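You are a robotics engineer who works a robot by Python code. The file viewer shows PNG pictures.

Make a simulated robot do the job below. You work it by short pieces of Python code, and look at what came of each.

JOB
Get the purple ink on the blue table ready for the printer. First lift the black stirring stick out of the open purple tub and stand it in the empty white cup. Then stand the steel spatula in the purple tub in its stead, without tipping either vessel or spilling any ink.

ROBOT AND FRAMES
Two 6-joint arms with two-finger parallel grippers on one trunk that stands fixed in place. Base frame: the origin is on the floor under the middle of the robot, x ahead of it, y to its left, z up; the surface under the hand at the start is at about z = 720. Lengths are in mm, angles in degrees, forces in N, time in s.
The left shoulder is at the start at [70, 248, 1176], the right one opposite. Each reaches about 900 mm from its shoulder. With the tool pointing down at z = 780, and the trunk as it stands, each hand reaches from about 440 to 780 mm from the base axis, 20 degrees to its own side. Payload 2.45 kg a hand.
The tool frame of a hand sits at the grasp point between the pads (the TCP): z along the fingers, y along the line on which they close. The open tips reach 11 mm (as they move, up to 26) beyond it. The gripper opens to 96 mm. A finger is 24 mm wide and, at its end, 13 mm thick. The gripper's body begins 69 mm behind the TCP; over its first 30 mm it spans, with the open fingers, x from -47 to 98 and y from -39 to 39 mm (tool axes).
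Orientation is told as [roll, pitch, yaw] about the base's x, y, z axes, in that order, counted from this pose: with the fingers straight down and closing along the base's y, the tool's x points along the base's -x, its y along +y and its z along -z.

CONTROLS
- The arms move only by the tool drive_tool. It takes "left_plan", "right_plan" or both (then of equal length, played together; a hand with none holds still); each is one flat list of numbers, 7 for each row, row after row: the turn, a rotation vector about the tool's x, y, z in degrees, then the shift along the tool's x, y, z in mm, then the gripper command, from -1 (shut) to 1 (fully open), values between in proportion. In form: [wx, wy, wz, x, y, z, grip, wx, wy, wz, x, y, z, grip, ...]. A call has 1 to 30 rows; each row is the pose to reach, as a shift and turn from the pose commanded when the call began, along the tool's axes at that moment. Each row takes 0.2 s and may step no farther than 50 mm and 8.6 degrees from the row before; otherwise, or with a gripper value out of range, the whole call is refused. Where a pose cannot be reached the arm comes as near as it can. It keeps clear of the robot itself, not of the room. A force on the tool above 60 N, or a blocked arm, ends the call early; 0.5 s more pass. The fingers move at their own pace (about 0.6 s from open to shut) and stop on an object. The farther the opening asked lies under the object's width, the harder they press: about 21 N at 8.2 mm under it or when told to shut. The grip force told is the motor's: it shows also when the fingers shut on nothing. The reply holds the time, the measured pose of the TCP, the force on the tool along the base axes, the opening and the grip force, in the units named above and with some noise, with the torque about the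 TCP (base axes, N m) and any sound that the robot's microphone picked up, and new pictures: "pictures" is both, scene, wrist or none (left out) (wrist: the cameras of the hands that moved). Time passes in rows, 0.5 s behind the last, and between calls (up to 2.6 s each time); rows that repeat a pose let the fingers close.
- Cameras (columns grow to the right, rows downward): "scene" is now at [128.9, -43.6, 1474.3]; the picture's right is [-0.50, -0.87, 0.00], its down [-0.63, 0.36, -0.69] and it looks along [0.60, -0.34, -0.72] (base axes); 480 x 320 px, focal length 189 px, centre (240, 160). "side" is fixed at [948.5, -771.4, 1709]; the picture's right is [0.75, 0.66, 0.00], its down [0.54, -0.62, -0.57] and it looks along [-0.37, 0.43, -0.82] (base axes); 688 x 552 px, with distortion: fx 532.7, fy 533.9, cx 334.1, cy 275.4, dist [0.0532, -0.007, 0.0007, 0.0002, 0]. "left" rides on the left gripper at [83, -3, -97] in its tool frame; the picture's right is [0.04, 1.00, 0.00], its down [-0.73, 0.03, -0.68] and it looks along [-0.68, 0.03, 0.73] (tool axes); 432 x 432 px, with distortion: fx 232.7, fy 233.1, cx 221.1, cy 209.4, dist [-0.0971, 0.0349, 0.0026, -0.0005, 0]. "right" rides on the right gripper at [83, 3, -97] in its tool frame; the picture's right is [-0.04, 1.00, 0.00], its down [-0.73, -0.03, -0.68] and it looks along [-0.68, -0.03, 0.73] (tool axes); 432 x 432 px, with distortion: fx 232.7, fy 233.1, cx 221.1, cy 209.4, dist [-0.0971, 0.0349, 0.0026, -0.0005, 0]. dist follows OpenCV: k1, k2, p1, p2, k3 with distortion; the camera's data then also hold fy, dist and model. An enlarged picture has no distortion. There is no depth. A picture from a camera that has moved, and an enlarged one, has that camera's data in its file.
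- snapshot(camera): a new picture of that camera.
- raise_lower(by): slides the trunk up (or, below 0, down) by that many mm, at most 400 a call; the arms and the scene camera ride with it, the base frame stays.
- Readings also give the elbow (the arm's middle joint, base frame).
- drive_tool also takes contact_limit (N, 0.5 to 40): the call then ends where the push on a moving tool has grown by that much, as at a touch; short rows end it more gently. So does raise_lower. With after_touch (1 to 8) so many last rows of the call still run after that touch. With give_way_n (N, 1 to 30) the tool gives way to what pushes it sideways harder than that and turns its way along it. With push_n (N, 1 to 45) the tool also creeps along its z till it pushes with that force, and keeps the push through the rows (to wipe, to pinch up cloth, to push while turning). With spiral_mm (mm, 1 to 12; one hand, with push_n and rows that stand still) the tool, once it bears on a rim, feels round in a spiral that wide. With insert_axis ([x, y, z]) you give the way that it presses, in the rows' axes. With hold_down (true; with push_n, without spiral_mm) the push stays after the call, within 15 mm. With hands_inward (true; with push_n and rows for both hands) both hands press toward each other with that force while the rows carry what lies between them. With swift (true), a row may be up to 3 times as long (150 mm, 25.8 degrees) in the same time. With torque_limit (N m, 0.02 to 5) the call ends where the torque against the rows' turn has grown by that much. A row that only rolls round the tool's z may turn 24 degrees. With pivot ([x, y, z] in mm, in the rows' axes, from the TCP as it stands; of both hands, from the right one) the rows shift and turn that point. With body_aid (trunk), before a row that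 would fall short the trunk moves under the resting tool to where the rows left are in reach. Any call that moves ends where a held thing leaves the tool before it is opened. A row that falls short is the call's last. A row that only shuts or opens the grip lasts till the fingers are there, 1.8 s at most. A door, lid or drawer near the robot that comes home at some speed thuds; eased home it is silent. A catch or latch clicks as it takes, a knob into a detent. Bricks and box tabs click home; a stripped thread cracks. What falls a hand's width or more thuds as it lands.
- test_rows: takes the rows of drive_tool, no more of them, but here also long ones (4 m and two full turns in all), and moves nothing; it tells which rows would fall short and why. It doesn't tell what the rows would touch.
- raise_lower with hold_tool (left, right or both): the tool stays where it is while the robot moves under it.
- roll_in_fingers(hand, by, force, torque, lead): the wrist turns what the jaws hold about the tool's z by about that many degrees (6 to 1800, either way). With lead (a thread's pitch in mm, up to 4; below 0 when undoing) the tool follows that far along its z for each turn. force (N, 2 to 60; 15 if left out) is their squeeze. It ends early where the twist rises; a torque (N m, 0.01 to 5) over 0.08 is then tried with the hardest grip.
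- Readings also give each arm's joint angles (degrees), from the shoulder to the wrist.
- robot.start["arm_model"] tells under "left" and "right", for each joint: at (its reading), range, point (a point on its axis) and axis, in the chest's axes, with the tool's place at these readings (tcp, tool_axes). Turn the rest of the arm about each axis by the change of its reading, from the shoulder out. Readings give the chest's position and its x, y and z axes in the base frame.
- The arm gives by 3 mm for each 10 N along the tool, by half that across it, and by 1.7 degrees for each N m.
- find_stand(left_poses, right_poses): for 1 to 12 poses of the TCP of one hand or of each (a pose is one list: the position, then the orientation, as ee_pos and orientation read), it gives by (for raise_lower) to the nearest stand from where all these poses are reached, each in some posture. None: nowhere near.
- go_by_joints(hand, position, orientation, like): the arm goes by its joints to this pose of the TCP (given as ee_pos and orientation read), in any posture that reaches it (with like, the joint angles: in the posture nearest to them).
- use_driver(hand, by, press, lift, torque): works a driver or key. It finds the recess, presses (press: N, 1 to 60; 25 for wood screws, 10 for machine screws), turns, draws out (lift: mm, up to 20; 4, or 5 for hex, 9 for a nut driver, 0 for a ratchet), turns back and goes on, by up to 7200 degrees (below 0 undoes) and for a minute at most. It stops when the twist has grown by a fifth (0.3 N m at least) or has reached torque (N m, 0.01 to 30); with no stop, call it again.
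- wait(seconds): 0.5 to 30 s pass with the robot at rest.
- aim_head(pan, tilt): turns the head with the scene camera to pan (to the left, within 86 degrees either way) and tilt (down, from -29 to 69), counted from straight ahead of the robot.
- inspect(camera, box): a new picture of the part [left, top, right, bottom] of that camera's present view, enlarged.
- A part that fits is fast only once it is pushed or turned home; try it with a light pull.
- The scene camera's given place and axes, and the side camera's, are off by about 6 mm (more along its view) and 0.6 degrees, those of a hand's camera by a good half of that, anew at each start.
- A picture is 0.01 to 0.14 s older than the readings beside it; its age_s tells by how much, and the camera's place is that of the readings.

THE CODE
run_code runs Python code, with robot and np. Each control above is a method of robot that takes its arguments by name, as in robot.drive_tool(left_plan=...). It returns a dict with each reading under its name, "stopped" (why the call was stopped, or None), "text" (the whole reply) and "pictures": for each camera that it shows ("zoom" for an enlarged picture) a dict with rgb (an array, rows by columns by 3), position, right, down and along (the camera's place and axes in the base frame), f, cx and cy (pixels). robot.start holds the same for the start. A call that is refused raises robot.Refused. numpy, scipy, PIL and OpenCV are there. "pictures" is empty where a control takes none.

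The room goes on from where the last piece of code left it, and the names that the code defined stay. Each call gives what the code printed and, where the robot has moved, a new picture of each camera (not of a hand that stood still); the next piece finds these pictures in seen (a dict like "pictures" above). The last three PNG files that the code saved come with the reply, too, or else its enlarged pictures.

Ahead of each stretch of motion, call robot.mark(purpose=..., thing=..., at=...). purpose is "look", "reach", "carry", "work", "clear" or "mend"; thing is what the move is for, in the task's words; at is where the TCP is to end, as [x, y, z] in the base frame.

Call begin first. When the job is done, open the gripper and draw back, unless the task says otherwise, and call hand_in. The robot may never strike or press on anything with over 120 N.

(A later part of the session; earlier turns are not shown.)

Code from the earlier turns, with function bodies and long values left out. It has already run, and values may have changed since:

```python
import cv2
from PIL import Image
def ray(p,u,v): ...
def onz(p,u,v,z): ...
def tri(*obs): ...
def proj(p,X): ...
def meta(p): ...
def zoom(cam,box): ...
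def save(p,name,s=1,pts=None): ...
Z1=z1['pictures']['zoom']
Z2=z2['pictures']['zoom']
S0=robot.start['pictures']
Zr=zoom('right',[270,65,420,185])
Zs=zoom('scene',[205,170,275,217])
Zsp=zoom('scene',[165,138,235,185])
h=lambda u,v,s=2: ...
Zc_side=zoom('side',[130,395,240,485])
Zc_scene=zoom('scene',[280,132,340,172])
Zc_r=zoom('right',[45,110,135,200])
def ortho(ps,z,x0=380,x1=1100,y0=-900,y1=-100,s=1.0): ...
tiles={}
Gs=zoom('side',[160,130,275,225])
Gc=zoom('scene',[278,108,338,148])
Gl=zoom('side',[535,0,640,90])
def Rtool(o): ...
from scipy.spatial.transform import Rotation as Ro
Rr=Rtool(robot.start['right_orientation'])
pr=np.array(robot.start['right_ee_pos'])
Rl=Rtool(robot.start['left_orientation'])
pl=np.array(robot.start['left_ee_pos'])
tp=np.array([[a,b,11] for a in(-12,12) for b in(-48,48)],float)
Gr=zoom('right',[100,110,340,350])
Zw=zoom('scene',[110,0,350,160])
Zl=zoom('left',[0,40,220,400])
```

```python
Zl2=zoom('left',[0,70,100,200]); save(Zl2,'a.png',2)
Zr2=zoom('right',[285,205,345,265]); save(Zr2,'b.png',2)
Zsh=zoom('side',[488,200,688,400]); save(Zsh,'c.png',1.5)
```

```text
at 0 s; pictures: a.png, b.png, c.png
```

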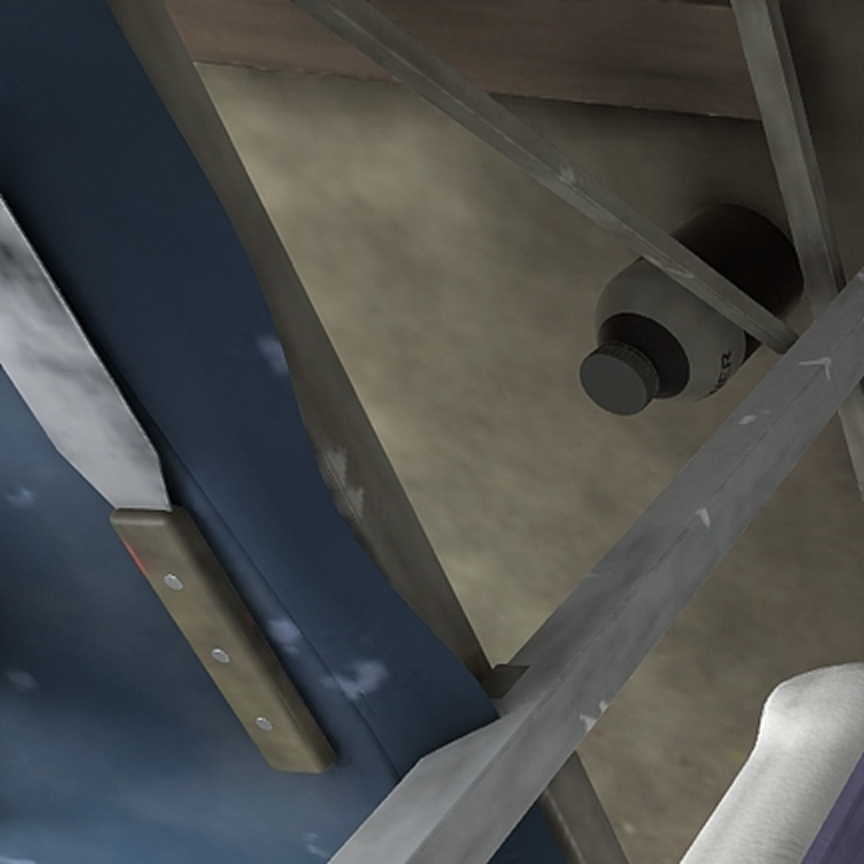

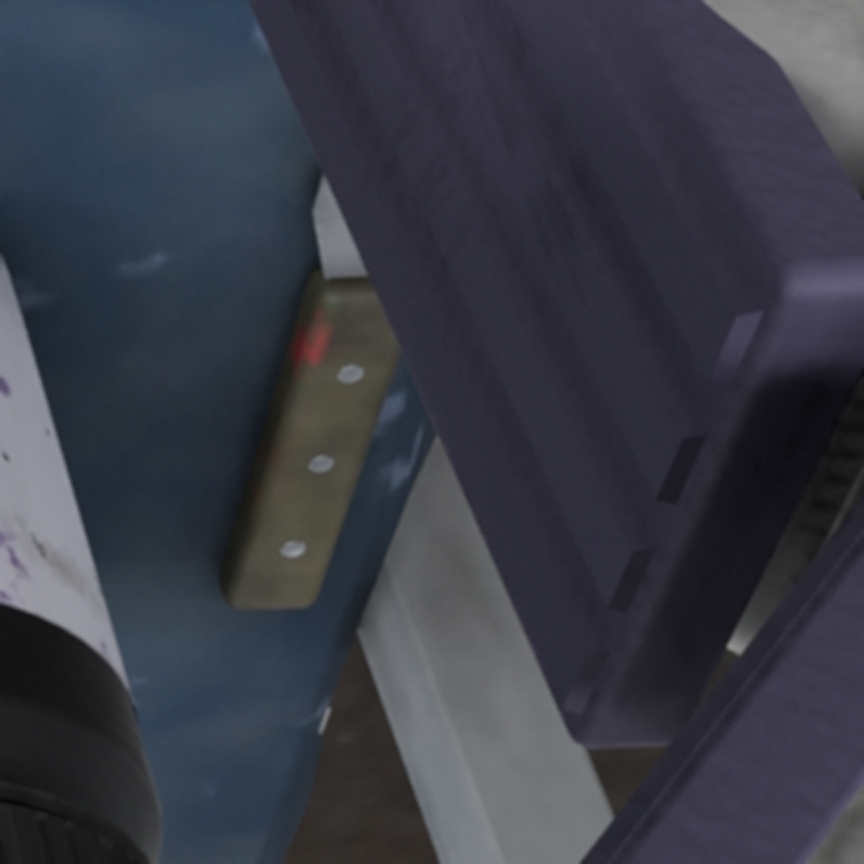

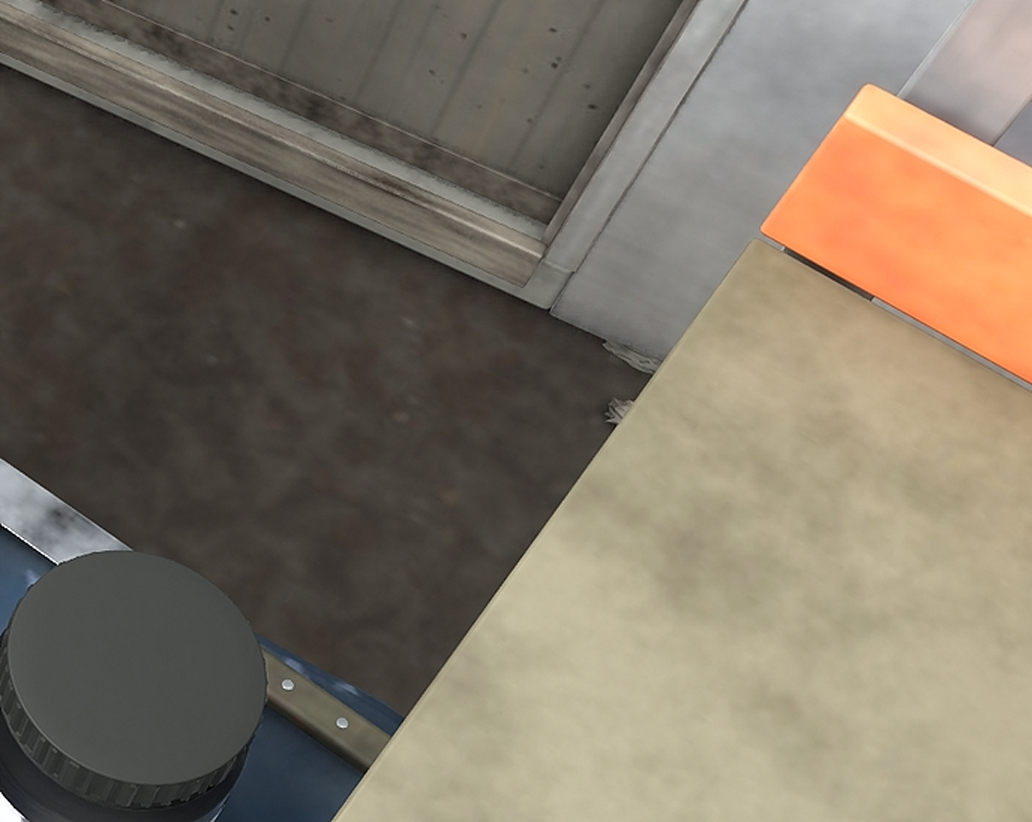

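```python
from scipy.optimize import least_squares
def odir(cam,c,r):
    P=np.array([1100-r/1.25,-100-c/1.25,720.]); d=P-S0[cam]['position']; return d/np.linalg.norm(d)
def zd(p,u,v,s=1): return ray(p,*h(u,v,s))[1]
tab={ 'A':dict(scene=(417,664),side=(421,677),right=(415,685)),
'B':dict(scene=(487,538),side=(490,553),right=(484,559)),
'C':dict(scene=(493,427),side=(497,444),right=(490,452)),
'D':dict(scene=(611,789),side=(612,800),right=(607,805)),
'E':dict(scene=(450,788),side=(452,799),right=(447,806)),
'P1':dict(scene=(613,387),side=(612.5,407),right=(606,413)),
'P2':dict(scene=(386,249),side=(393,268)),
'F':dict(scene=(763,499),side=(762,517)),
'G':dict(scene=(634,636),side=(634,651),right=(629,657)),
'H':dict(scene=(188,826),right=(189,844)),
'P3':dict(scene=(811,65),right=(799,98))}
obs={k:{c:odir(c,*uv) for c,uv in v.items()} for k,v in tab.items()}
obs['TA']=dict(side=zd(Z1,279,68),right=zd(Zr,781,224,2),scene=zd(Zs,362,513,2))
obs['TB']=dict(side=zd(Z1,317,68),right=zd(Zr,802,288,2),scene=zd(Zs,291,490,2))
obs['IA']=dict(side=zd(Z1,281,382),right=zd(Zr,181,445,2),scene=zd(Zs,515,315,2))
obs['IB']=dict(side=zd(Z1,319,382),right=zd(Zr,203,483,2),scene=zd(Zs,459,296,2))
obs['R1']=dict(scene=zd(Zsp,430,253,2),left=zd(Zl2,173,581,2),right=zd(Zr2,350,373.5,2))
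obs['R2']=dict(scene=zd(Zsp,403.5,207,2),left=zd(Zl2,220,655,2),right=zd(Zr2,321,464,2))
obs['R3']=dict(scene=zd(Zsp,378,163,2),left=zd(Zl2,263,723.5,2),right=zd(Zr2,292,549,2))
# fingertip anchors
W=48.7
anch={'f1':(pr+Rr@[-12,W,11],dict(side=zd(Gs,781,474,1.5),right=zd(Gr,890,411,2.5))),
'f2':(pr+Rr@[12,W,11],dict(side=zd(Gs,691,414,1.5),right=zd(Gr,926,266,2.5))),
'f3':(pr+Rr@[-12,-W,11],dict(scene=zd(Gc,535,362,2),side=zd(Gs,381,774,1.5),right=zd(Gr,210,434,2.5))),
'f4':(pr+Rr@[12,-W,11],dict(scene=zd(Gc,621,426,2),right=zd(Gr,161,293,2.5))),
'f5':(pl+Rl@[-12,W,11],dict(side=zd(Gl,557,517,1.5),left=zd(Zl,899,510,2.5))),
'f6':(pl+Rl@[12,W,11],dict(side=zd(Gl,455,474,1.5),left=zd(Zl,932,417,2.5)))}
for k,(P,o) in anch.items(): obs[k]=o
cams=['scene','side','right','left']
names=list(obs)
def tri0(o):
    A=np.zeros((3,3));b=np.zeros(3)
    for c,d in o.items():
        M=np.eye(3)-np.outer(d,d);A+=M;b+=M@S0[c]['position']
    return np.linalg.solve(A,b)
def BA(ztab_sig=10):
    x0=np.r_[np.zeros(24),720,np.concatenate([tri0(obs[k]) for k in names])]
    def res(x):
        r=[];C={}
        for i,c in enumerate(cams):
            w=x[6*i:6*i+3];t=x[6*i+3:6*i+6];s=1 if i<2 else .6
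            r+=list(w/(0.5*s))+list(t/(5*s));C[c]=(Ro.from_rotvec(w,degrees=True).as_matrix(),S0[c]['position']+t)
        r.append((x[24]-720)/ztab_sig)
        for j,k in enumerate(names):
            P=x[25+3*j:28+3*j]
            for c,d in obs[k].items():
                R,o=C[c];d2=R@d;e=(P-o);r+=list((e-d2*(e@d2))/0.6)
            if k in tab:r.append((P[2]-x[24])/0.3)
            if k in anch:r+=list((P-anch[k][0])/1.0)
        return np.array(r)
    return least_squares(res,x0)
sol=BA();x=sol.x
np.set_printoptions(precision=2,suppress=True)
print(sol.cost,len(sol.fun),x[24]);print(x[:24].reshape(4,6))
cov=np.linalg.inv(sol.jac.T@sol.jac);print('sd ztab',cov[24,24]**.5)
PT={k:x[25+3*j:28+3*j] for j,k in enumerate(names)}
for j,k in enumerate(names):print(k,PT[k],np.sqrt(np.diag(cov)[25+3*j:28+3*j]))
```

```text
15.764700923376227 243 718.4224129565109
[[ 0.08  0.33 -0.27 -3.6  -0.22 -5.94]
 [ 0.18  0.06  0.18 -0.54  2.11  1.17]
 [ 0.18 -0.09 -0.22  0.4  -0.01 -0.48]
 [-0.04 -0.07  0.16  0.08 -1.72 -2.6 ]]
sd ztab 1.5879132972888412
A [ 554.26 -431.18  718.42] [0.95 0.86 1.6 ]
B [ 654.2  -486.74  718.47] [1.12 0.9  1.6 ]
C [ 741.34 -491.88  718.33] [1.28 0.93 1.61]
D [ 456.04 -584.9   718.37] [1.01 1.13 1.6 ]
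E [ 456.48 -456.68  718.5 ] [0.93 0.91 1.61]
P1 [ 771.62 -585.29  718.54] [1.46 1.03 1.61]
P2 [ 882.44 -407.55  718.31] [1.51 1.08 1.62]
F [ 683.63 -704.89  718.38] [1.44 1.29 1.61]
G [ 575.7  -602.7   718.44] [1.12 1.1  1.6 ]
H [ 427.38 -249.22  718.43] [0.98 0.98 1.61]
P3 [1023.72 -741.65  718.45] [2.69 1.66 1.62]
TA [ 437.   -189.27  852.72] [0.85 0.93 1.42]
TB [ 452.5  -175.83  852.76] [0.84 0.96 1.42]
IA [ 529.03 -291.58  749.2 ] [0.88 0.86 1.68]
IB [ 544.57 -279.14  749.09] [0.88 0.88 1.69]
R1 [ 868.73 -199.37  729.09] [1.7  1.34 2.13]
R2 [ 898.75 -199.35  729.21] [1.77 1.37 2.13]
R3 [ 928.84 -199.53  729.12] [1.85 1.41 2.14]
f1 [ 438.3  -399.73 1081.91] [0.63 0.63 0.68]
f2 [ 414.26 -400.01 1082.02] [0.62 0.64 0.7 ]
f3 [ 438.34 -497.15 1081.6 ] [0.64 0.64 0.65]
f4 [ 414.18 -496.8  1081.82] [0.71 0.74 0.8 ]
f5 [ 691.4   296.01 1073.35] [0.75 0.79 0.77]
f6 [ 667.27  295.87 1073.25] [0.73 0.79 0.79]
at 0 s; pictures: none, as the robot has not moved
```

```python
COR={c:(Ro.from_rotvec(x[6*i:6*i+3],degrees=True).as_matrix(),x[6*i+3:6*i+6].copy()) for i,c in enumerate(cams)}
CORL={}
for c in cams:
    B=np.array([S0[c]['right'],S0[c]['down'],S0[c]['along']]).T
    CORL[c]=(B.T@COR[c][0]@B,B.T@COR[c][1])
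def fix(p,c):
    q=dict(p);B=np.array([p['right'],p['down'],p['along']]).T
    B2=B@CORL[c][0];q['right'],q['down'],q['along']=B2.T;q['position']=p['position']+B@CORL[c][1];return q
def fitcirc(obsl,guess,zfix=None):
    def res(v):
        r=[]
        z=v[2] if zfix is None else zfix
        for p,s,pts in obsl:
            for u,w in pts:
                P=onz(p,*h(u,w,s),z);r.append(np.hypot(P[0]-v[0],P[1]-v[1])-v[3])
        return r
    s=least_squares(res,guess);return s.x,np.abs(s.fun).max()
cZ1=fix(Z1,'side');cZ2=fix(Z2,'side');cZr=fix(Zr,'right');cZs=fix(Zs,'scene');cZsp=fix(Zsp,'scene');cZl2=fix(Zl2,'left');cZr2=fix(Zr2,'right');cZw=fix(Zw,'scene');cGr=fix(Gr,'right');cZl=fix(Zl,'left');cZsh=fix(Zsh,'side')
print('tub rim',fitcirc([(cZ1,1,[(159,295),(425,297),(292,403),(255,191),(350,199)]),(cZr,2,[(64,520),(228,672),(529,400),(370,237)]),(cZs,2,[(249,275),(480,80),(713,270),(485,467)])],[520,-270,800,70]))
print('tub base',fitcirc([(cZ1,1,[(295,466),(230,448),(355,447)]),(cZr,2,[(250,218),(62,410),(130,275)]),(cZs,2,[(485,566),(600,520),(400,548)])],[520,-270,720,60],718.5))
print('ink',fitcirc([(cZ1,1,[(260,271),(370,300),(392,345),(195,322)]),(cZr,2,[(210,565),(353,490),(405,335),(110,525)]),(cZs,2,[(435,220),(595,255),(330,290),(656,350)])],[520,-270,750,60]))
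a,b,c=fix(Zc_side,'side'),fix(Zc_scene,'scene'),fix(Zc_r,'right')
print('cup rim',fitcirc([(a,1.5,[(211,445),(555,122),(800,370),(460,699)]),(b,2,[(314,210),(445,124),(658,265),(530,350)]),(c,2,[(125,440),(495,730),(662,590),(290,297)])],[580,-710,810,50]))
print('cup rim in',fitcirc([(a,1.5,[(244,445),(550,148),(769,370),(460,664)]),(c,2,[(155,445),(495,714),(637,590),(290,329)])],[580,-710,810,50]))
print('cup base',fitcirc([(a,1.5,[(580,751),(808,520),(730,686)]),(b,2,[(296,415),(440,510),(510,490),(340,475)]),(c,2,[(500,183),(727,380),(650,250)])],[580,-710,720,40],718.5))
print('cup floor',fitcirc([(a,1.5,[(411,570),(625,350),(480,410),(740,388)]),(c,2,[(410,370),(480,445),(570,481)])],[580,-710,720,40]))
zt=718.5
print('handle corners',[onz(cZsp,*h(u,v),729) for u,v in[(338,141),(382,127),(430,300),(477,285)]])
print('handle corners L',[onz(cZl2,*h(u,v),729) for u,v in[(110,517),(165,520),(272,770),(318,772)]])
print('blade',[onz(cZsp,*h(u,v),723.5) for u,v in[(436,345),(515,322),(540,530),(624,505),(590,548)]])
print('blade side',[onz(cZ2,u,v,723.5) for u,v in[(152,111),(150,133),(182,103),(427,296),(471.5,327.5)]])
print('tip',tri((cZ2,152,111),(cZsp,*h(592,547))))
print('black jar top',fitcirc([(cZ2,1,[(194,265),(290,184),(408,295),(310,375)]),(cZw,2.5,[(480,630),(533,597),(585,625),(533,659)]),(cGr,2.5,[(693,750),(790,804),(881,750)])],[880,-330,900,50]))
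print('black jar base',fitcirc([(cZ2,1,[(245,512),(150,455),(320,480)]),(cZsp,2,[(740,266),(620,225),(850,225)])],[880,-330,720,50],zt))
print('orange cap',tri((cZ1,428,420),(cGr,*h(758,697,2.5)),(cZw,*h(656,648,2.5))))
print('grey cap',tri((cZ2,30,322),(cGr,*h(599,686,2.5)),(cZw,*h(663,636,2.5))))
print('shelf corner',tri((cZsh,*h(754,239,1.5)),(cZw,*h(317,374,2.5))))
print('orange board',tri((cZsh,*h(762,230,1.5)),(cZw,*h(314,371,2.5))),tri((cZsh,*h(845,113,1.5)),(cZw,*h(297,300,2.5))))
```

```text
tub rim (array([ 519.41, -272.97,  805.45,   71.45]), np.float64(0.8907413230258641))
tub base (array([ 519.9 , -272.11,  720.45,   56.4 ]), np.float64(0.9576342649440761))
ink (array([ 519.23, -272.77,  751.18,   56.48]), np.float64(1.4037536659038068))
cup rim (array([ 565.88, -717.2 ,  807.7 ,   53.57]), np.float64(0.6624244243615252))
cup rim in (array([ 566.32, -716.61,  808.52,   47.87]), np.float64(0.2439572217364443))
cup base (array([ 565.85, -717.69,  715.49,   39.65]), np.float64(1.0761931316061322))
cup floor (array([ 565.74, -716.92,  723.76,   37.42]), np.float64(0.3085236623329948))
handle corners [array([ 949.78, -189.59,  729.  ]), array([ 948.8 , -208.57,  729.  ]), array([ 844.25, -189.82,  729.  ]), array([ 842.69, -208.93,  729.  ])]
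handle corners L [array([ 844.82, -207.  ,  729.  ]), array([ 845.14, -189.02,  729.  ]), array([ 951.25, -207.78,  729.  ]), array([ 951.48, -190.37,  729.  ])]
blade [array([ 825.61, -184.18,  723.5 ]), array([ 821.68, -215.62,  723.5 ]), array([ 720.14, -183.87,  723.5 ]), array([ 715.57, -215.32,  723.5 ]), array([ 703.34, -196.43,  723.5 ])]
blade side [array([ 703.64, -199.6 ,  723.5 ]), array([ 712.03, -213.28,  723.5 ]), array([ 714.29, -182.45,  723.5 ]), array([ 898.32, -195.49,  723.5 ]), array([ 928.07, -195.73,  723.5 ])]
tip (array([ 703.74, -198.09,  722.21]), [0.8, 0.8])
black jar top (array([ 855.51, -330.35,  898.11,   51.76]), np.float64(2.6838001766277912))
black jar base (array([ 857.14, -329.94,  692.23,   54.19]), np.float64(1.8747566627822394))
orange cap (array([ 684.42, -374.42,  968.76]), [0.7, 0.8, 1.2])
grey cap (array([ 773.46, -434.62,  901.44]), [1.0, 0.2, 1.1])
shelf corner (array([ 949.75, -202.12, 1140.02]), [0.5, 0.5])
orange board (array([ 950.01, -200.2 , 1142.92]), [0.2, 0.2]) (array([ 949.03, -199.81, 1198.85]), [1.1, 1.1])
at 0 s; pictures: none, as the robot has not moved
```

```python
AM=robot.start['arm_model']['right']
CH0=np.array(robot.start['chest position']);CA=np.array(robot.start['chest axes']).T
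def FK(q,dz=0,full=False):
    R=np.eye(3);t=np.zeros(3);pts=[]
    for i in range(7):
        a=np.array(AM['axis'][i]);p=np.array(AM['point'][i]);pts.append(R@p+t)
        if np.linalg.norm(a)<.5: continue
        Ri=Ro.from_rotvec(a/np.linalg.norm(a)*np.radians(q[i]-AM['at'][i])).as_matrix()
        t=t+R@(p-Ri@p);R=R@Ri
    c=CH0+[0,0,dz]
    P=c+CA@(R@np.array(AM['tcp'])+t);T=CA@R@np.array(AM['tool_axes']).T
    if full:return P,T,[c+CA@p for p in pts]
    return P,T
idx=[0,1,3,4,5,6]
def IK(P,T,q0,dz=0,bounded=False):
    def full(v):q=np.zeros(7);q[idx]=v;return q
    def res(v):
        p,t=FK(full(v),dz);return np.r_[p-P,3*Ro.from_matrix(t@T.T).as_rotvec(degrees=True)]
    s=least_squares(res,np.array(q0,float)[idx]);return full(s.x),float(np.linalg.norm(s.fun))
print(FK(robot.start['right_joint angles']))
for e in(2,10,20,30,40,50):
    P,T,pts=FK([100,0,0,e,0,0,0],full=True);print(e,np.linalg.norm(pts[5]-pts[1]))
def ori(T): return Ro.from_matrix(T@np.diag([-1,1,-1.])).as_euler('xyz',degrees=True)
def Rz(a):return Ro.from_euler('z',a,degrees=True).as_matrix()
def Ry(a):return Ro.from_euler('y',a,degrees=True).as_matrix()
def Rx(a):return Ro.from_euler('x',a,degrees=True).as_matrix()
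D=np.diag([-1,1,-1.])
for t in(35,40,45):
  for dz in(-150,-200,-250,-300):
    for xg in (860,875):
        T=Ry(-t)@Rz(180)@D
        q,e=IK(np.array([xg,-199.4,748]),T,[100,0,0,40,0,-30,170],dz)
        print(t,dz,xg,q,round(e,1))
for t in(30,35,40,45,50):
    T=Ry(-t)@Rz(180)@D
    print(t,robot.find_stand(right_poses=[[865,-199.4,748]+list(ori(T))])['text'])
```

```text
(array([ 423.43, -447.52, 1096.04]), array([[-1., -0.,  0.],
       [-0.,  1., -0.],
       [-0., -0., -1.]]))
2 687.9663406285308
10 689.8073840377433
20 687.4244852858925
30 679.8561882348815
40 667.1616629494774
50 649.4403216579888
35 -150 860 [ 93.55  -4.17   0.    28.22  -4.3  -30.46 187.29] 0.0
35 -150 875 [ 85.44  -3.98   0.    10.42  -3.95 -39.08 186.11] 5.0
35 -200 860 [100.39  -4.26   0.    34.03  -3.41 -31.45 186.8 ] 0.0
35 -200 875 [ 89.77  -4.03   0.    10.42  -3.32 -44.38 185.68] 0.3
35 -250 860 [105.55  -4.29   0.    36.04  -2.53 -34.58 186.15] 0.0
35 -250 875 [ 97.99  -4.08   0.    19.32  -2.68 -43.75 185.59] 0.0
35 -300 860 [109.42  -4.28   0.    35.16  -1.82 -39.31 185.55] 0.0
35 -300 875 [100.84  -4.06   0.    16.42  -2.19 -49.49 185.14] 0.0
40 -150 860 [ 97.08  -4.34   0.    38.49  -7.35 -18.8  190.62] 0.0
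40 -150 875 [ 91.29  -4.13   0.    25.22  -5.86 -26.26 188.5 ] 0.0
40 -200 860 [103.42  -4.44   0.    43.08  -5.7  -20.49 189.33] 0.0
40 -200 875 [ 98.79  -4.23   0.    32.55  -4.95 -26.39 188.07] 0.0
40 -250 860 [108.66  -4.49   0.    45.08  -4.08 -23.69 187.94] 0.0
40 -250 875 [104.29  -4.28   0.    35.32  -3.83 -29.08 187.22] 0.0
40 -300 860 [112.93  -4.48   0.    44.88  -2.81 -28.12 186.78] 0.0
40 -300 875 [108.44  -4.27   0.    35.06  -2.86 -33.46 186.38] 0.0
45 -150 860 [ 98.81  -4.49   0.    45.12 -16.9   -9.16 200.34] 0.0
45 -150 875 [ 94.77  -4.28   0.    35.6  -11.13 -14.51 194.07] 0.0
45 -200 860 [105.1   -4.61   0.    49.48 -12.21 -10.94 196.01] 0.0
45 -200 875 [101.53  -4.39   0.    41.18  -9.06 -15.61 192.42] 0.0
45 -250 860 [110.49  -4.67   0.    51.65  -8.04 -14.04 192.07] 0.0
45 -250 875 [107.04  -4.46   0.    43.82  -6.65 -18.4  190.27] 0.0
45 -300 860 [115.07  -4.68   0.    51.93  -5.12 -18.26 189.28] 0.0
45 -300 875 [111.54  -4.46   0.    44.16  -4.67 -22.51 188.43] 0.0
30 by: None
35 by: None
40 by: None
45 by: -300.0
50 by: -300.0
at 0 s; pictures: scene, side
```

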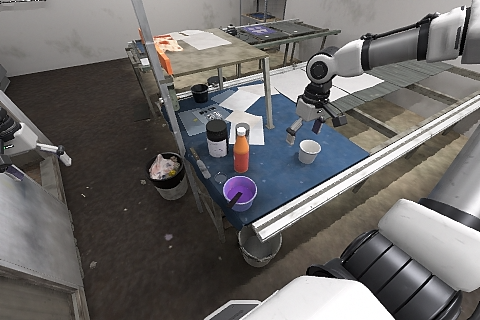

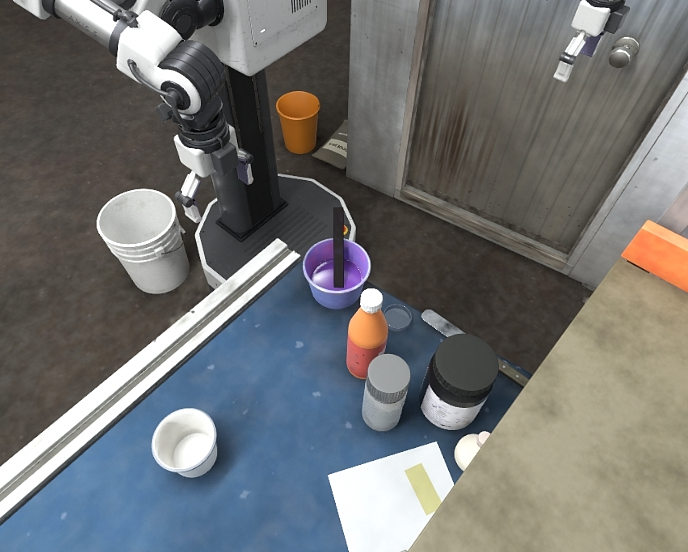

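```python
for t in(38,40,42):
  for dz in(-200,-250):
    for rx in (-4,0,4):
        T=Rx(rx)@Ry(-t)@Rz(180)@D
        q,e=IK(np.array([878,-199.4,748]),T,[100,0,0,40,0,-30,-170],dz)
        print(t,dz,rx,q,round(e,1))
TUB=np.array([519.4,-272.8]);CUP=np.array([566.0,-717.0])
def spat_pose(az,el,t,u=175,n=25,foot=-48,zf=723):
    Rs=Rz(az)@Ry(-el)
    tip=np.r_[TUB,zf]+Rz(az)@[foot,0,0]
    return tip+Rs@[u,0,n],Rs@Ry(-t)@Rz(180)@D
for dz in(-200,-250):
  for az in(-40,-30,-20,-10,0,10,20,30,40):
    P,T=spat_pose(az,36,40)
    q,e=IK(P,T,[140,0,0,130,0,60,-170],dz);print(dz,az,P,q,round(e,1))
# body geometry of the hand from the two side views
cGs=fix(Gs,'side');cGl=fix(Gl,'side');cGc=fix(Gc,'scene')
def intool(p,P,R):
    q=dict(p);q['position']=R.T@(p['position']-P)
    for k in('right','down','along'):q[k]=R.T@p[k]
    return q
tR=intool(cGs,pr,Rr);tL=intool(cGl,pl,Rl)
for nme,a,b in[('box low -y',(566,390),(755,311)),('box up -y',(530,235),(821,146)),('box up +y',(668,143),(888,83)),('box low +y',(698,303),(815,250)),('body low',(393,410),(590,333)),('cable foot',(558,160),(820,91)),('knuckle',(275,640),(402,555))]:
    print(nme,tri((tR,*h(*a,1.5)),(tL,*h(*b,1.5))))
G2=zoom('side',[110,20,270,180]); save(G2,'a.png',1.5)
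```

```text
38 -200 -4 [  94.59   -5.07    0.     22.33  -10.4   -34.97 -169.64] 0.0
38 -200 0 [  95.26   -4.12    0.     23.76   -4.03  -33.63 -173.16] 0.0
38 -200 4 [  95.64   -3.16    0.     24.69    2.68  -32.79 -177.1 ] 0.0
38 -250 -4 [ 100.68   -5.12    0.     26.49   -9.21  -36.82 -170.49] 0.0
38 -250 0 [ 101.17   -4.16    0.     27.54   -3.22  -35.73 -173.65] 0.0
38 -250 4 [ 101.48   -3.19    0.     28.32    2.99  -35.   -177.11] 0.0
40 -200 -4 [  97.13   -5.13    0.     28.84  -12.1   -29.09 -167.62] 0.0
40 -200 0 [  97.56   -4.19    0.     29.78   -4.81  -27.93 -172.19] 0.0
40 -200 4 [  97.81   -3.24    0.     30.43    2.89  -27.23 -177.24] 0.0
40 -250 -4 [ 102.83   -5.19    0.     32.09  -10.46  -31.43 -168.97] 0.0
40 -250 0 [ 103.19   -4.24    0.     32.88   -3.79  -30.43 -172.93] 0.0
40 -250 4 [ 103.41   -3.28    0.     33.46    3.19  -29.79 -177.25] 0.0
42 -200 -4 [  98.75   -5.19    0.     33.42  -14.28  -24.26 -165.25] 0.0
42 -200 0 [  99.1    -4.26    0.     34.16   -5.91  -23.12 -170.96] 0.0
42 -200 4 [  99.29   -3.32    0.     34.68    3.05  -22.46 -177.33] 0.0
42 -250 -4 [ 104.35   -5.25    0.     36.38  -12.09  -26.75 -167.17] 0.0
42 -250 0 [ 104.65   -4.31    0.     37.03   -4.57  -25.76 -172.03] 0.0
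42 -250 4 [ 104.82   -3.36    0.     37.52    3.34  -25.15 -177.34] 0.0
-200 -40 [ 579.83 -323.51  846.09] [ 132.37  -14.33    0.    126.62   50.28   65.53 -177.49] 0.0
-200 -30 [ 587.71 -312.24  846.09] [ 132.41  -10.21    0.    129.37   36.54   69.81 -175.9 ] 0.0
-200 -20 [ 593.53 -299.78  846.09] [ 132.38   -4.93    0.    131.36   22.97   73.85 -177.21] 0.0
-200 -10 [ 597.08 -286.5   846.09] [ 132.41    1.17    0.    132.47    9.34   76.2  -180.79] 0.0
-200 0 [ 598.28 -272.8   846.09] [ 132.62    7.64    0.    132.64   -4.31   75.83 -185.33] 0.0
-200 10 [ 597.08 -259.1   846.09] [ 133.01   13.95    0.    131.86  -17.81   72.63 -189.19] 0.0
-200 20 [ 593.53 -245.82  846.09] [ 133.48   19.58    0.    130.18  -31.21   67.41 -190.87] 0.0
-200 30 [ 587.71 -233.36  846.09] [ 133.86   24.1     0.    127.68  -44.96   61.62 -189.37] 0.0
-200 40 [ 579.83 -222.09  846.09] [ 133.96   27.29    0.    124.5   -59.57   56.92 -184.39] 0.0
-250 -40 [ 579.83 -323.51  846.09] [ 140.78  -14.83    0.    128.13   51.4    59.81 -181.85] 0.0
-250 -30 [ 587.71 -312.24  846.09] [ 141.05  -10.58    0.    130.93   37.12   63.4  -179.18] 0.0
-250 -20 [ 593.53 -299.78  846.09] [ 141.19   -5.12    0.    132.95   23.37   66.97 -179.53] 0.0
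-250 -10 [ 597.08 -286.5   846.09] [ 141.35    1.22    0.    134.08    9.87   69.   -182.24] 0.0
-250 0 [ 598.28 -272.8   846.09] [ 141.61    7.94    0.    134.25   -3.5    68.48 -185.94] 0.0
-250 10 [ 597.08 -259.1   846.09] [ 142.     14.49    0.    133.46  -16.79   65.25 -188.95] 0.0
-250 20 [ 593.53 -245.82  846.09] [ 142.41   20.32    0.    131.75  -30.31   60.13 -189.66] 0.0
-250 30 [ 587.71 -233.36  846.09] [ 142.65   25.      0.    129.22  -44.71   54.64 -186.86] 0.0
-250 40 [ 579.83 -222.09  846.09] [ 142.53   28.25    0.    125.99  -60.53   50.57 -180.21] 0.0
box low -y (array([-46.46, -15.21, -80.7 ]), [0.4, 0.4])
box up -y (array([ -44.85,  -14.2 , -112.77]), [0.2, 0.2])
box up +y (array([ -45.22,   14.57, -112.82]), [0.1, 0.1])
box low +y (array([-46.12,  13.67, -79.62]), [0.2, 0.2])
body low (array([-23.5 , -33.61, -75.04]), [0.2, 0.2])
cable foot (array([ -37.63,   -1.33, -115.29]), [0.1, 0.1])
knuckle (array([-13.47, -61.33, -35.67]), [0.1, 0.1])
at 0 s; pictures: a.png
```

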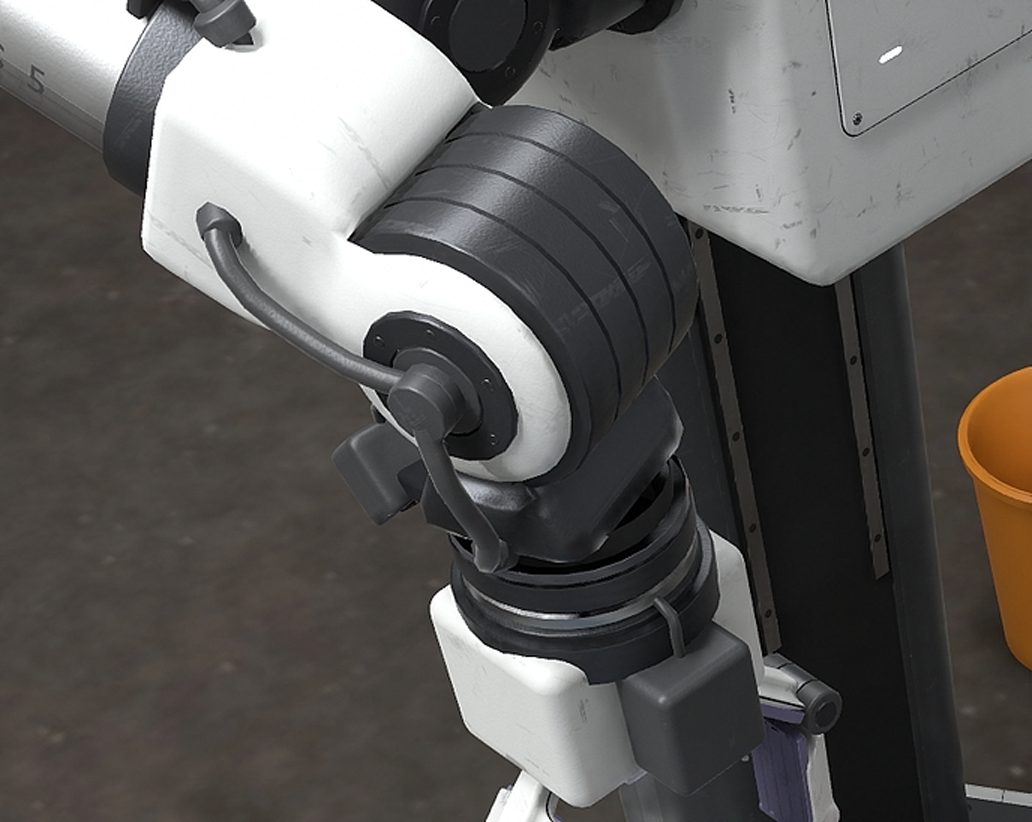

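```python
from scipy.spatial.transform import Slerp
CMD={'P':pr.copy(),'R':Rr.copy(),'g':1.0}
def rows_of(poses,base=None):
    P0,R0=base or (CMD['P'],CMD['R']);out=[]
    for P,R,g in poses:
        out+=list(Ro.from_matrix(R0.T@R).as_rotvec(degrees=True))+list(R0.T@(P-P0))+[g]
    return [float(v) for v in out]
def steps(poses):
    P,R=CMD['P'],CMD['R'];m=[0,0]
    for p,r,g in poses:
        m=[max(m[0],np.linalg.norm(p-P)),max(m[1],np.degrees(Ro.from_matrix(R.T@r).magnitude()))];P,R=p,r
    return np.round(m,1)
def ease(n): 
    t=np.arange(1,n+1)/n; return (1-np.cos(np.pi*t))/2
def bez(C,s):
    C=[np.array(c,float) for c in C]
    while len(C)>1:C=[a*(1-s)+b*s for a,b in zip(C,C[1:])]
    return C[0]
def slerp(R0,R1,s): return R0@Ro.from_rotvec(Ro.from_matrix(R0.T@R1).as_rotvec()*s).as_matrix()
def sm(s,a,b): 
    t=np.clip((s-a)/(b-a),0,1);return t*t*(3-2*t)
def show(r):
    for k in('stopped','time_s','right_ee_pos','right_orientation','right_ft_force','right_wrist_torque','right_width','right_grip_force','right_joint angles','chest position'):
        print(k,r.get(k))
    for l in r['text'].split('\n'):
        if 'sound' in l.lower() or 'mean' in l.lower() or 'heard' in l.lower():print(l)
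def go(poses,**kw):
    r=robot.drive_tool(right_plan=rows_of(poses),**kw)
    if r['stopped'] is None: CMD['P'],CMD['R'],CMD['g']=poses[-1]
    else: CMD['P']=np.array(r['right_ee_pos']);CMD['R']=Rtool(r['right_orientation'])
    show(r);print('cmd',CMD['P'],ori(CMD['R']));return r
gw=lambda w:w/48-1
top=(PT['TA']+PT['TB'])/2;ink=(PT['IA']+PT['IB'])/2
us=(top-ink)/np.linalg.norm(top-ink);azs=np.degrees(np.arctan2(-us[1],-us[0]));print(us,azs,np.degrees(np.arcsin(us[2])))
ws=Rz(azs)@[0,1,0];ns=np.cross(ws,us);print(ns)
Rg=Rz(azs)@Ry(-20)@D
Pc=top-25*us-2*ns
Pg=Pc-10*Rg[:,2]
Ppre=Pg-50*Rg[:,2]
print(Pg,Ppre,IK(Pg,Rg,robot.start['right_joint angles']))
poses=[(bez([CMD['P'],Ppre-90*Rg[:,2]+[10,-30,0],Ppre],s),slerp(CMD['R'],Rg,s),1+(gw(52)-1)*s) for s in ease(13)]
print(steps(poses));t=robot.test_rows(right_plan=rows_of(poses));print(t['text'])
```

```text
[-0.53  0.6   0.6 ] -48.158516846913464 36.89559764411103
[ 0.4  -0.45  0.8 ]
[ 455.   -194.    845.53] [ 443.59 -181.26  892.51] (array([124.83, -28.22,   0.  , 124.45,  20.73,   9.65,  52.16]), 2.74456763664108e-11)
[47.   6.3]
right hand would fall short: row 8, 9, 10, 11, 12, 13 (row 8: the arm would meet the robot's body; short by 19.0 mm and 4.0 degrees; no clear posture reaches the last pose from here; it does with the tool turned by [22.0, 20.0, 0.0] degrees about the base axes; with body_aid the robot looks for a place from which the rows are in reach)
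at 0 s; pictures: scene, side
```

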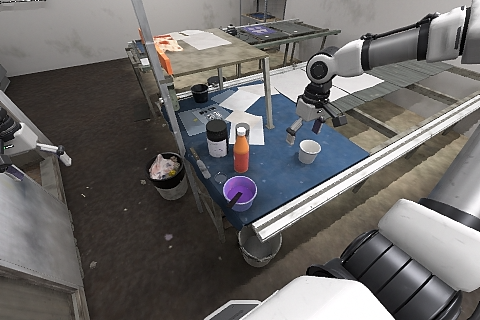

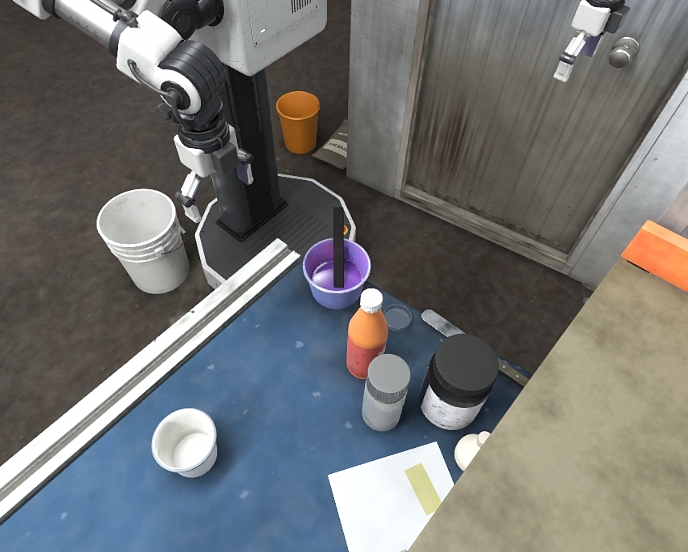

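```python
for tilt in(5,0,-5,-10):
    Rg=Rz(azs)@Ry(-tilt)@D
    Pg=Pc-10*Rg[:,2];Ppre=Pg-50*Rg[:,2]
    Rc=Rz(azs)@Ry(-tilt+12)@D
    seq=[(Ppre,Rg,0),(Pg,Rg,0),(Pg+[15,-15,130],Rc,0),(np.array([500,-645,1000.]),Rc,0),(np.array([500,-645,870.]),Rc,0)]
    print(tilt,[IK(p,r,robot.start['right_joint angles'])[0].round() for p,r,g in seq])
    print(robot.test_rows(right_plan=rows_of(seq))['text'])
```

```text
5 [array([ 133.,  -17.,    0.,  123., -129.,    9.,  191.]), array([ 125.,  -15.,    0.,  120., -282.,   -4.,  344.]), array([141.,  -4.,   0., 116.,  17., -30.,  35.]), array([136.,  52.,   0.,  66., -36., -69.,  26.]), array([117.,  50.,   0.,  63., -25., -55.,  19.])]
every row is in reach
0 [array([ 132.,  -12.,    0.,  121., -142.,   13.,  200.]), array([ 124.,  -12.,    0.,  118., -129.,    8.,  188.]), array([140.,  -1.,   0., 114.,  17., -35.,  34.]), array([131.,  50.,   0.,  59., -29., -76.,  21.]), array([113.,  48.,   0.,  56., -18., -63.,  14.])]
every row is in reach
-5 [array([ 131.,   -8.,    0.,  118., -150.,   18.,  204.]), array([ 123.,   -8.,    0.,  116., -140.,   13.,  195.]), array([138.,   2.,   0., 111.,  17., -40.,  33.]), array([126.,  48.,   0.,  52., -23., -83.,  17.]), array([107.,  47.,   0.,  48., -11., -72.,  10.])]
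every row is in reach
-10 [array([ 130.,   -4.,    0.,  115., -154.,   23.,  206.]), array([ 123.,   -5.,    0.,  114., -505.,   18.,  558.]), array([137.,   4.,   0., 108.,  18., -45.,  31.]), array([119.,  47.,   0.,  43., -17., -91.,  13.]), array([ 99.,  45.,   0.,  37.,  -5., -82.,   7.])]
every row is in reach
at 0 s; pictures: scene, side
```

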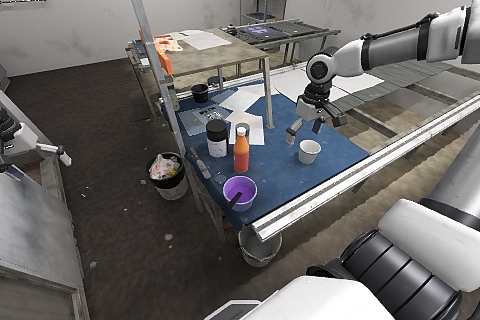

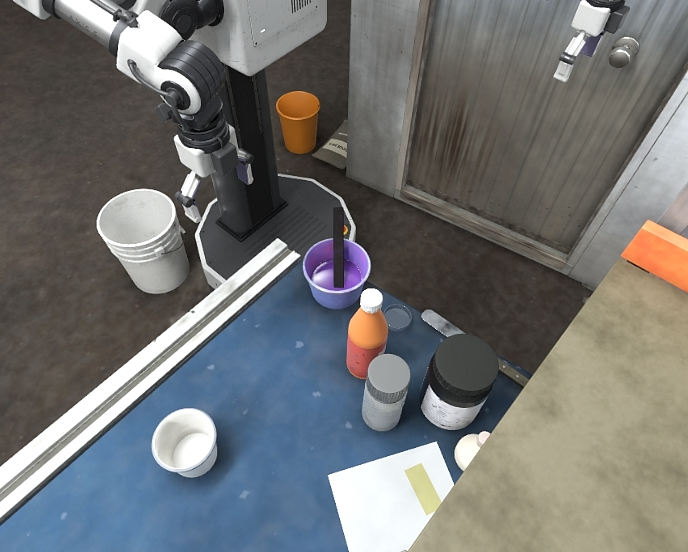

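```python
Rg=Rz(azs)@D
Pg=Pc-10*Rg[:,2];Ppre=Pg-50*Rg[:,2];Rc=Rz(azs)@Ry(12)@D
q=[140,0,0,115,10,-30,30]
for p,r in[(Ppre,Rg),(Pg,Rg),(Pg+[15,-15,130],Rc),(np.array([485,-420,985.]),Rc),(np.array([500,-645,985.]),Rc),(np.array([500,-645,870.]),Rc)]:
    q,e=IK(p,r,q,-100);print(q.round(),round(e,1))
robot.mark(purpose='reach',thing='black stirring stick',at=[float(v) for v in Pg])
r=robot.raise_lower(by=-100);show(r)
CMD['P']=np.array(r['right_ee_pos']);CMD['R']=Rtool(r['right_orientation'])
poses=[(bez([CMD['P'],Ppre+[0,-25,85],Ppre],s),slerp(CMD['R'],Rg,s),1+(gw(52)-1)*s) for s in ease(12)]
print(steps(poses));t=robot.test_rows(right_plan=rows_of(poses));print(t['text'])
if t['text'].startswith('every'): r=go(poses)
```

```text
[147. -13.   0. 122.  24. -27.  33.] 0.0
[140. -13.   0. 122.  30. -19.  28.] 0.0
[152.  -1.   0. 111.  13. -49.  39.] 0.0
[153.  34.   0.  98. -26. -64.  48.] 0.0
[139.  48.   0.  56. -31. -86.  22.] 0.0
[128.  50.   0.  60. -28. -72.  20.] 0.0
stopped None
time_s 1.8
right_ee_pos [427.0, -449.0, 994.3]
right_orientation [0.2, 0.2, 0.1]
right_ft_force [0.1, 0.2, 0.5]
right_wrist_torque [0.03, -0.02, 0.0]
right_width 96.0
right_grip_force 0.0
right_joint angles [170.3, 47.2, 0.0, 115.0, -53.5, -64.0, 20.2]
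chest position [3.7, -1.7, 1075.4]
[40.9  6.2]
every row is in reach
stopped None
time_s 5.0
right_ee_pos [456.0, -197.1, 895.0]
right_orientation [-0.3, -0.4, -48.2]
right_ft_force [-0.1, -0.6, -0.3]
right_wrist_torque [-0.02, -0.02, -0.04]
right_width 52.4
right_grip_force 0.0
right_joint angles [147.9, -13.4, 0.0, 123.1, 25.2, -26.1, 32.5]
chest position [4.8, 0.4, 1074.8]
cmd [ 457.28 -196.55  896.13] [  0.     0.   -48.16]
at 5 s; pictures: scene, right, left, side
```

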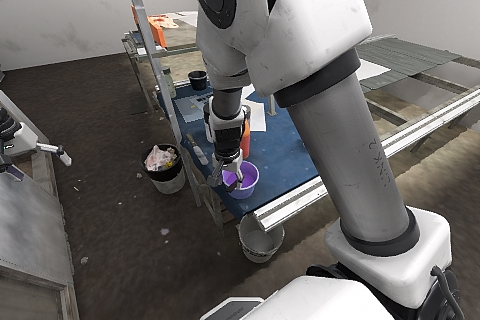

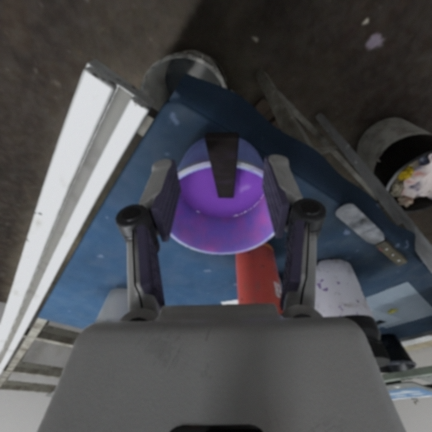

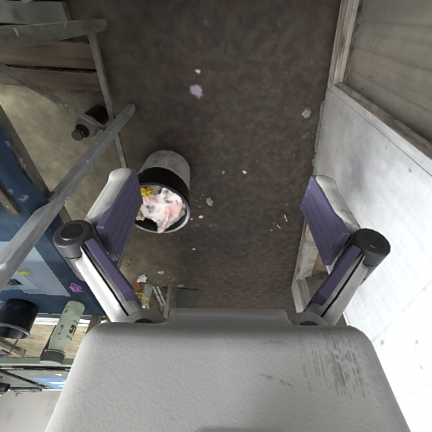

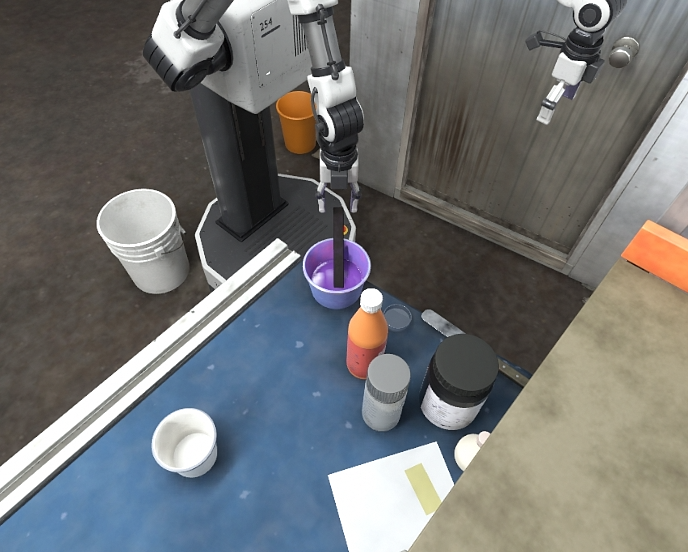

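```python
r1=r
H1=fix(zoom('right',[150,115,295,260]),'right')
ring=lambda c,z,r,n=24:[[c[0]+r*np.cos(a),c[1]+r*np.sin(a),z] for a in np.linspace(0,2*np.pi,n,endpoint=False)]
Pm=np.array(r['right_ee_pos']);Rm=Rtool(r['right_orientation'])
ft=[Pm+Rm@[a,b,23] for a in(-12,12) for b in(-26.2,26.2)]
save(H1,'a.png',2,[PT[k] for k in('TA','TB','IA','IB')]+ring(TUB,805.5,71.5)+ft)
H2=fix(zoom('right',[325,185,420,280]),'right');save(H2,'b.png',2,[PT[k] for k in('R1','R2','R3')]+[[703.5,-199.4,723]])
H3=fix(zoom('side',[285,160,395,250]),'side');save(H3,'c.png',1.5,ft+[PT['TA'],PT['TB']])
```

```text
at 5 s; pictures: a.png, b.png, c.png
```

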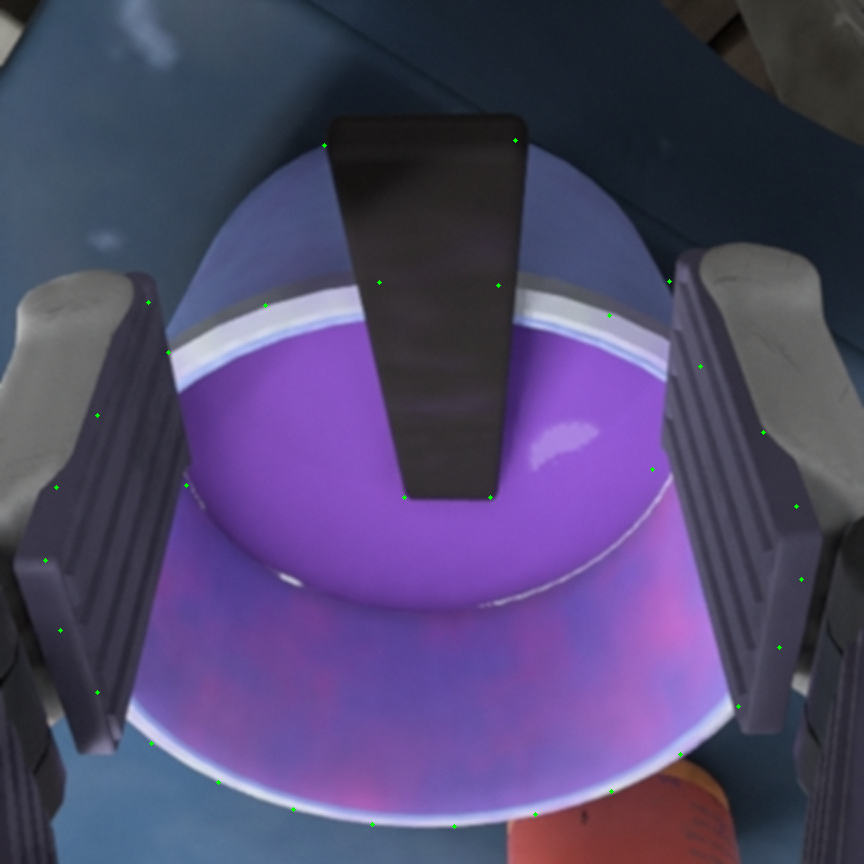

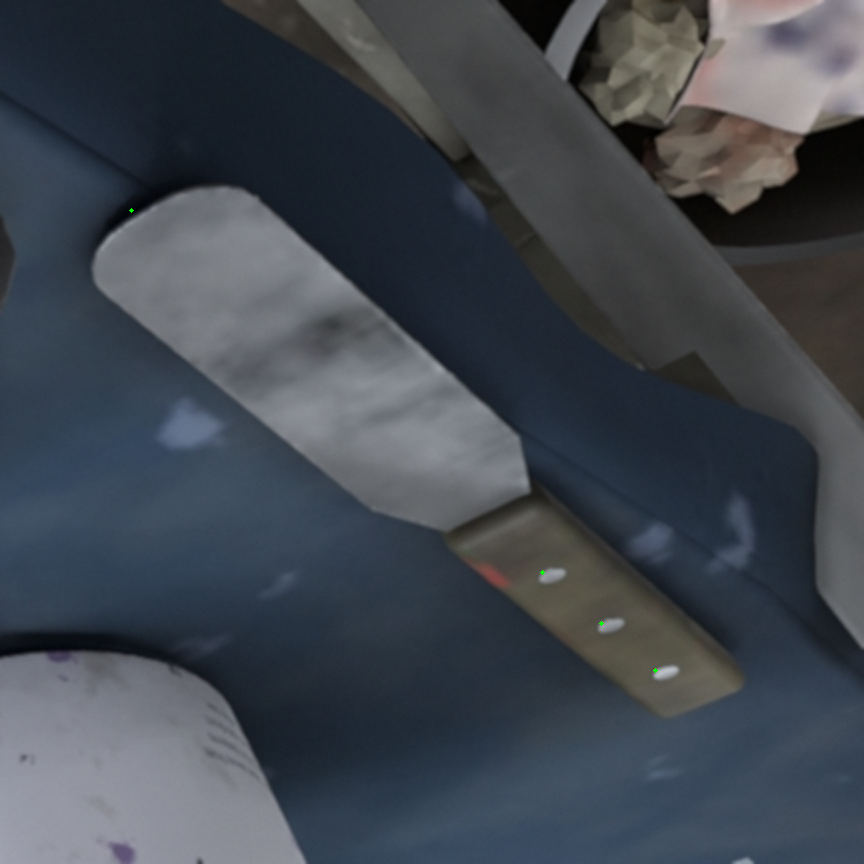

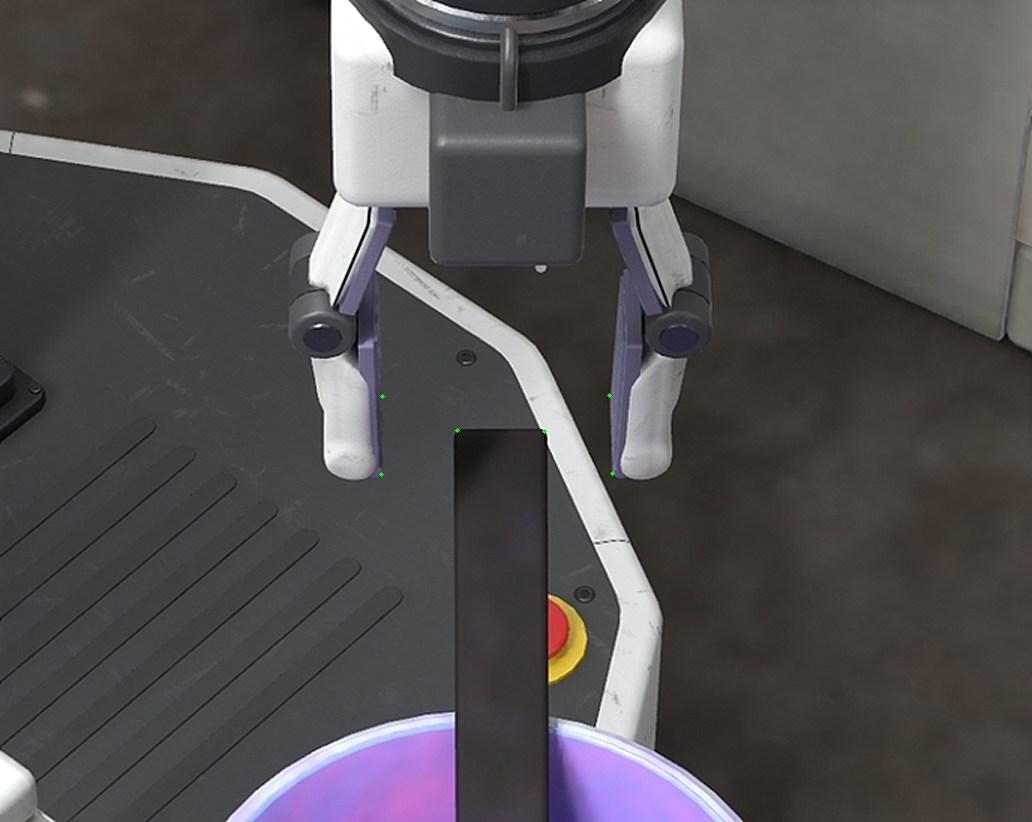

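```python
for a,b in[((150,273),(380,397)),((190,465),(381,477)),((680,251),(611,397)),((662,447),(613,477))]:
    X,e=tri((H1,*h(*a)),(H3,*h(*b,1.5)));print(Rm.T@(X-Pm),e)
P0=CMD['P'];P1=Pg+[1.0,0.8,0.5]
poses=[(P0+(P1-P0)*s,Rg,gw(52+(40-52)*s)) for s in ease(5)]+[(P1,Rg,gw(w)) for w in(32,24,16)]+[(P1,Rg,-1)]*2
r=go(poses)
```

```text
[ 13.9  -26.19  25.23] [0.2, 0.2]
[-10.82 -26.    25.12] [0.1, 0.1]
[13.97 27.18 25.27] [0.2, 0.2]
[-10.73  27.14  25.2 ] [0.4, 0.4]
stopped None
time_s 8.3
right_ee_pos [457.7, -195.4, 846.5]
right_orientation [-0.1, -0.3, -48.4]
right_ft_force [0.1, -0.1, 0.3]
right_wrist_torque [0.0, 0.03, -0.03]
right_width 21.6
right_grip_force 20.6
right_joint angles [140.6, -13.3, 0.0, 122.8, 31.4, -19.4, 27.0]
chest position [4.8, 0.3, 1074.8]
left_mean force: [-0.03, -0.02, -0.14]
right_mean force: [0.1, 0.16, 0.5]
cmd [ 458.28 -195.75  846.63] [  0.     0.   -48.16]
at 8 s; pictures: scene, right, side
```

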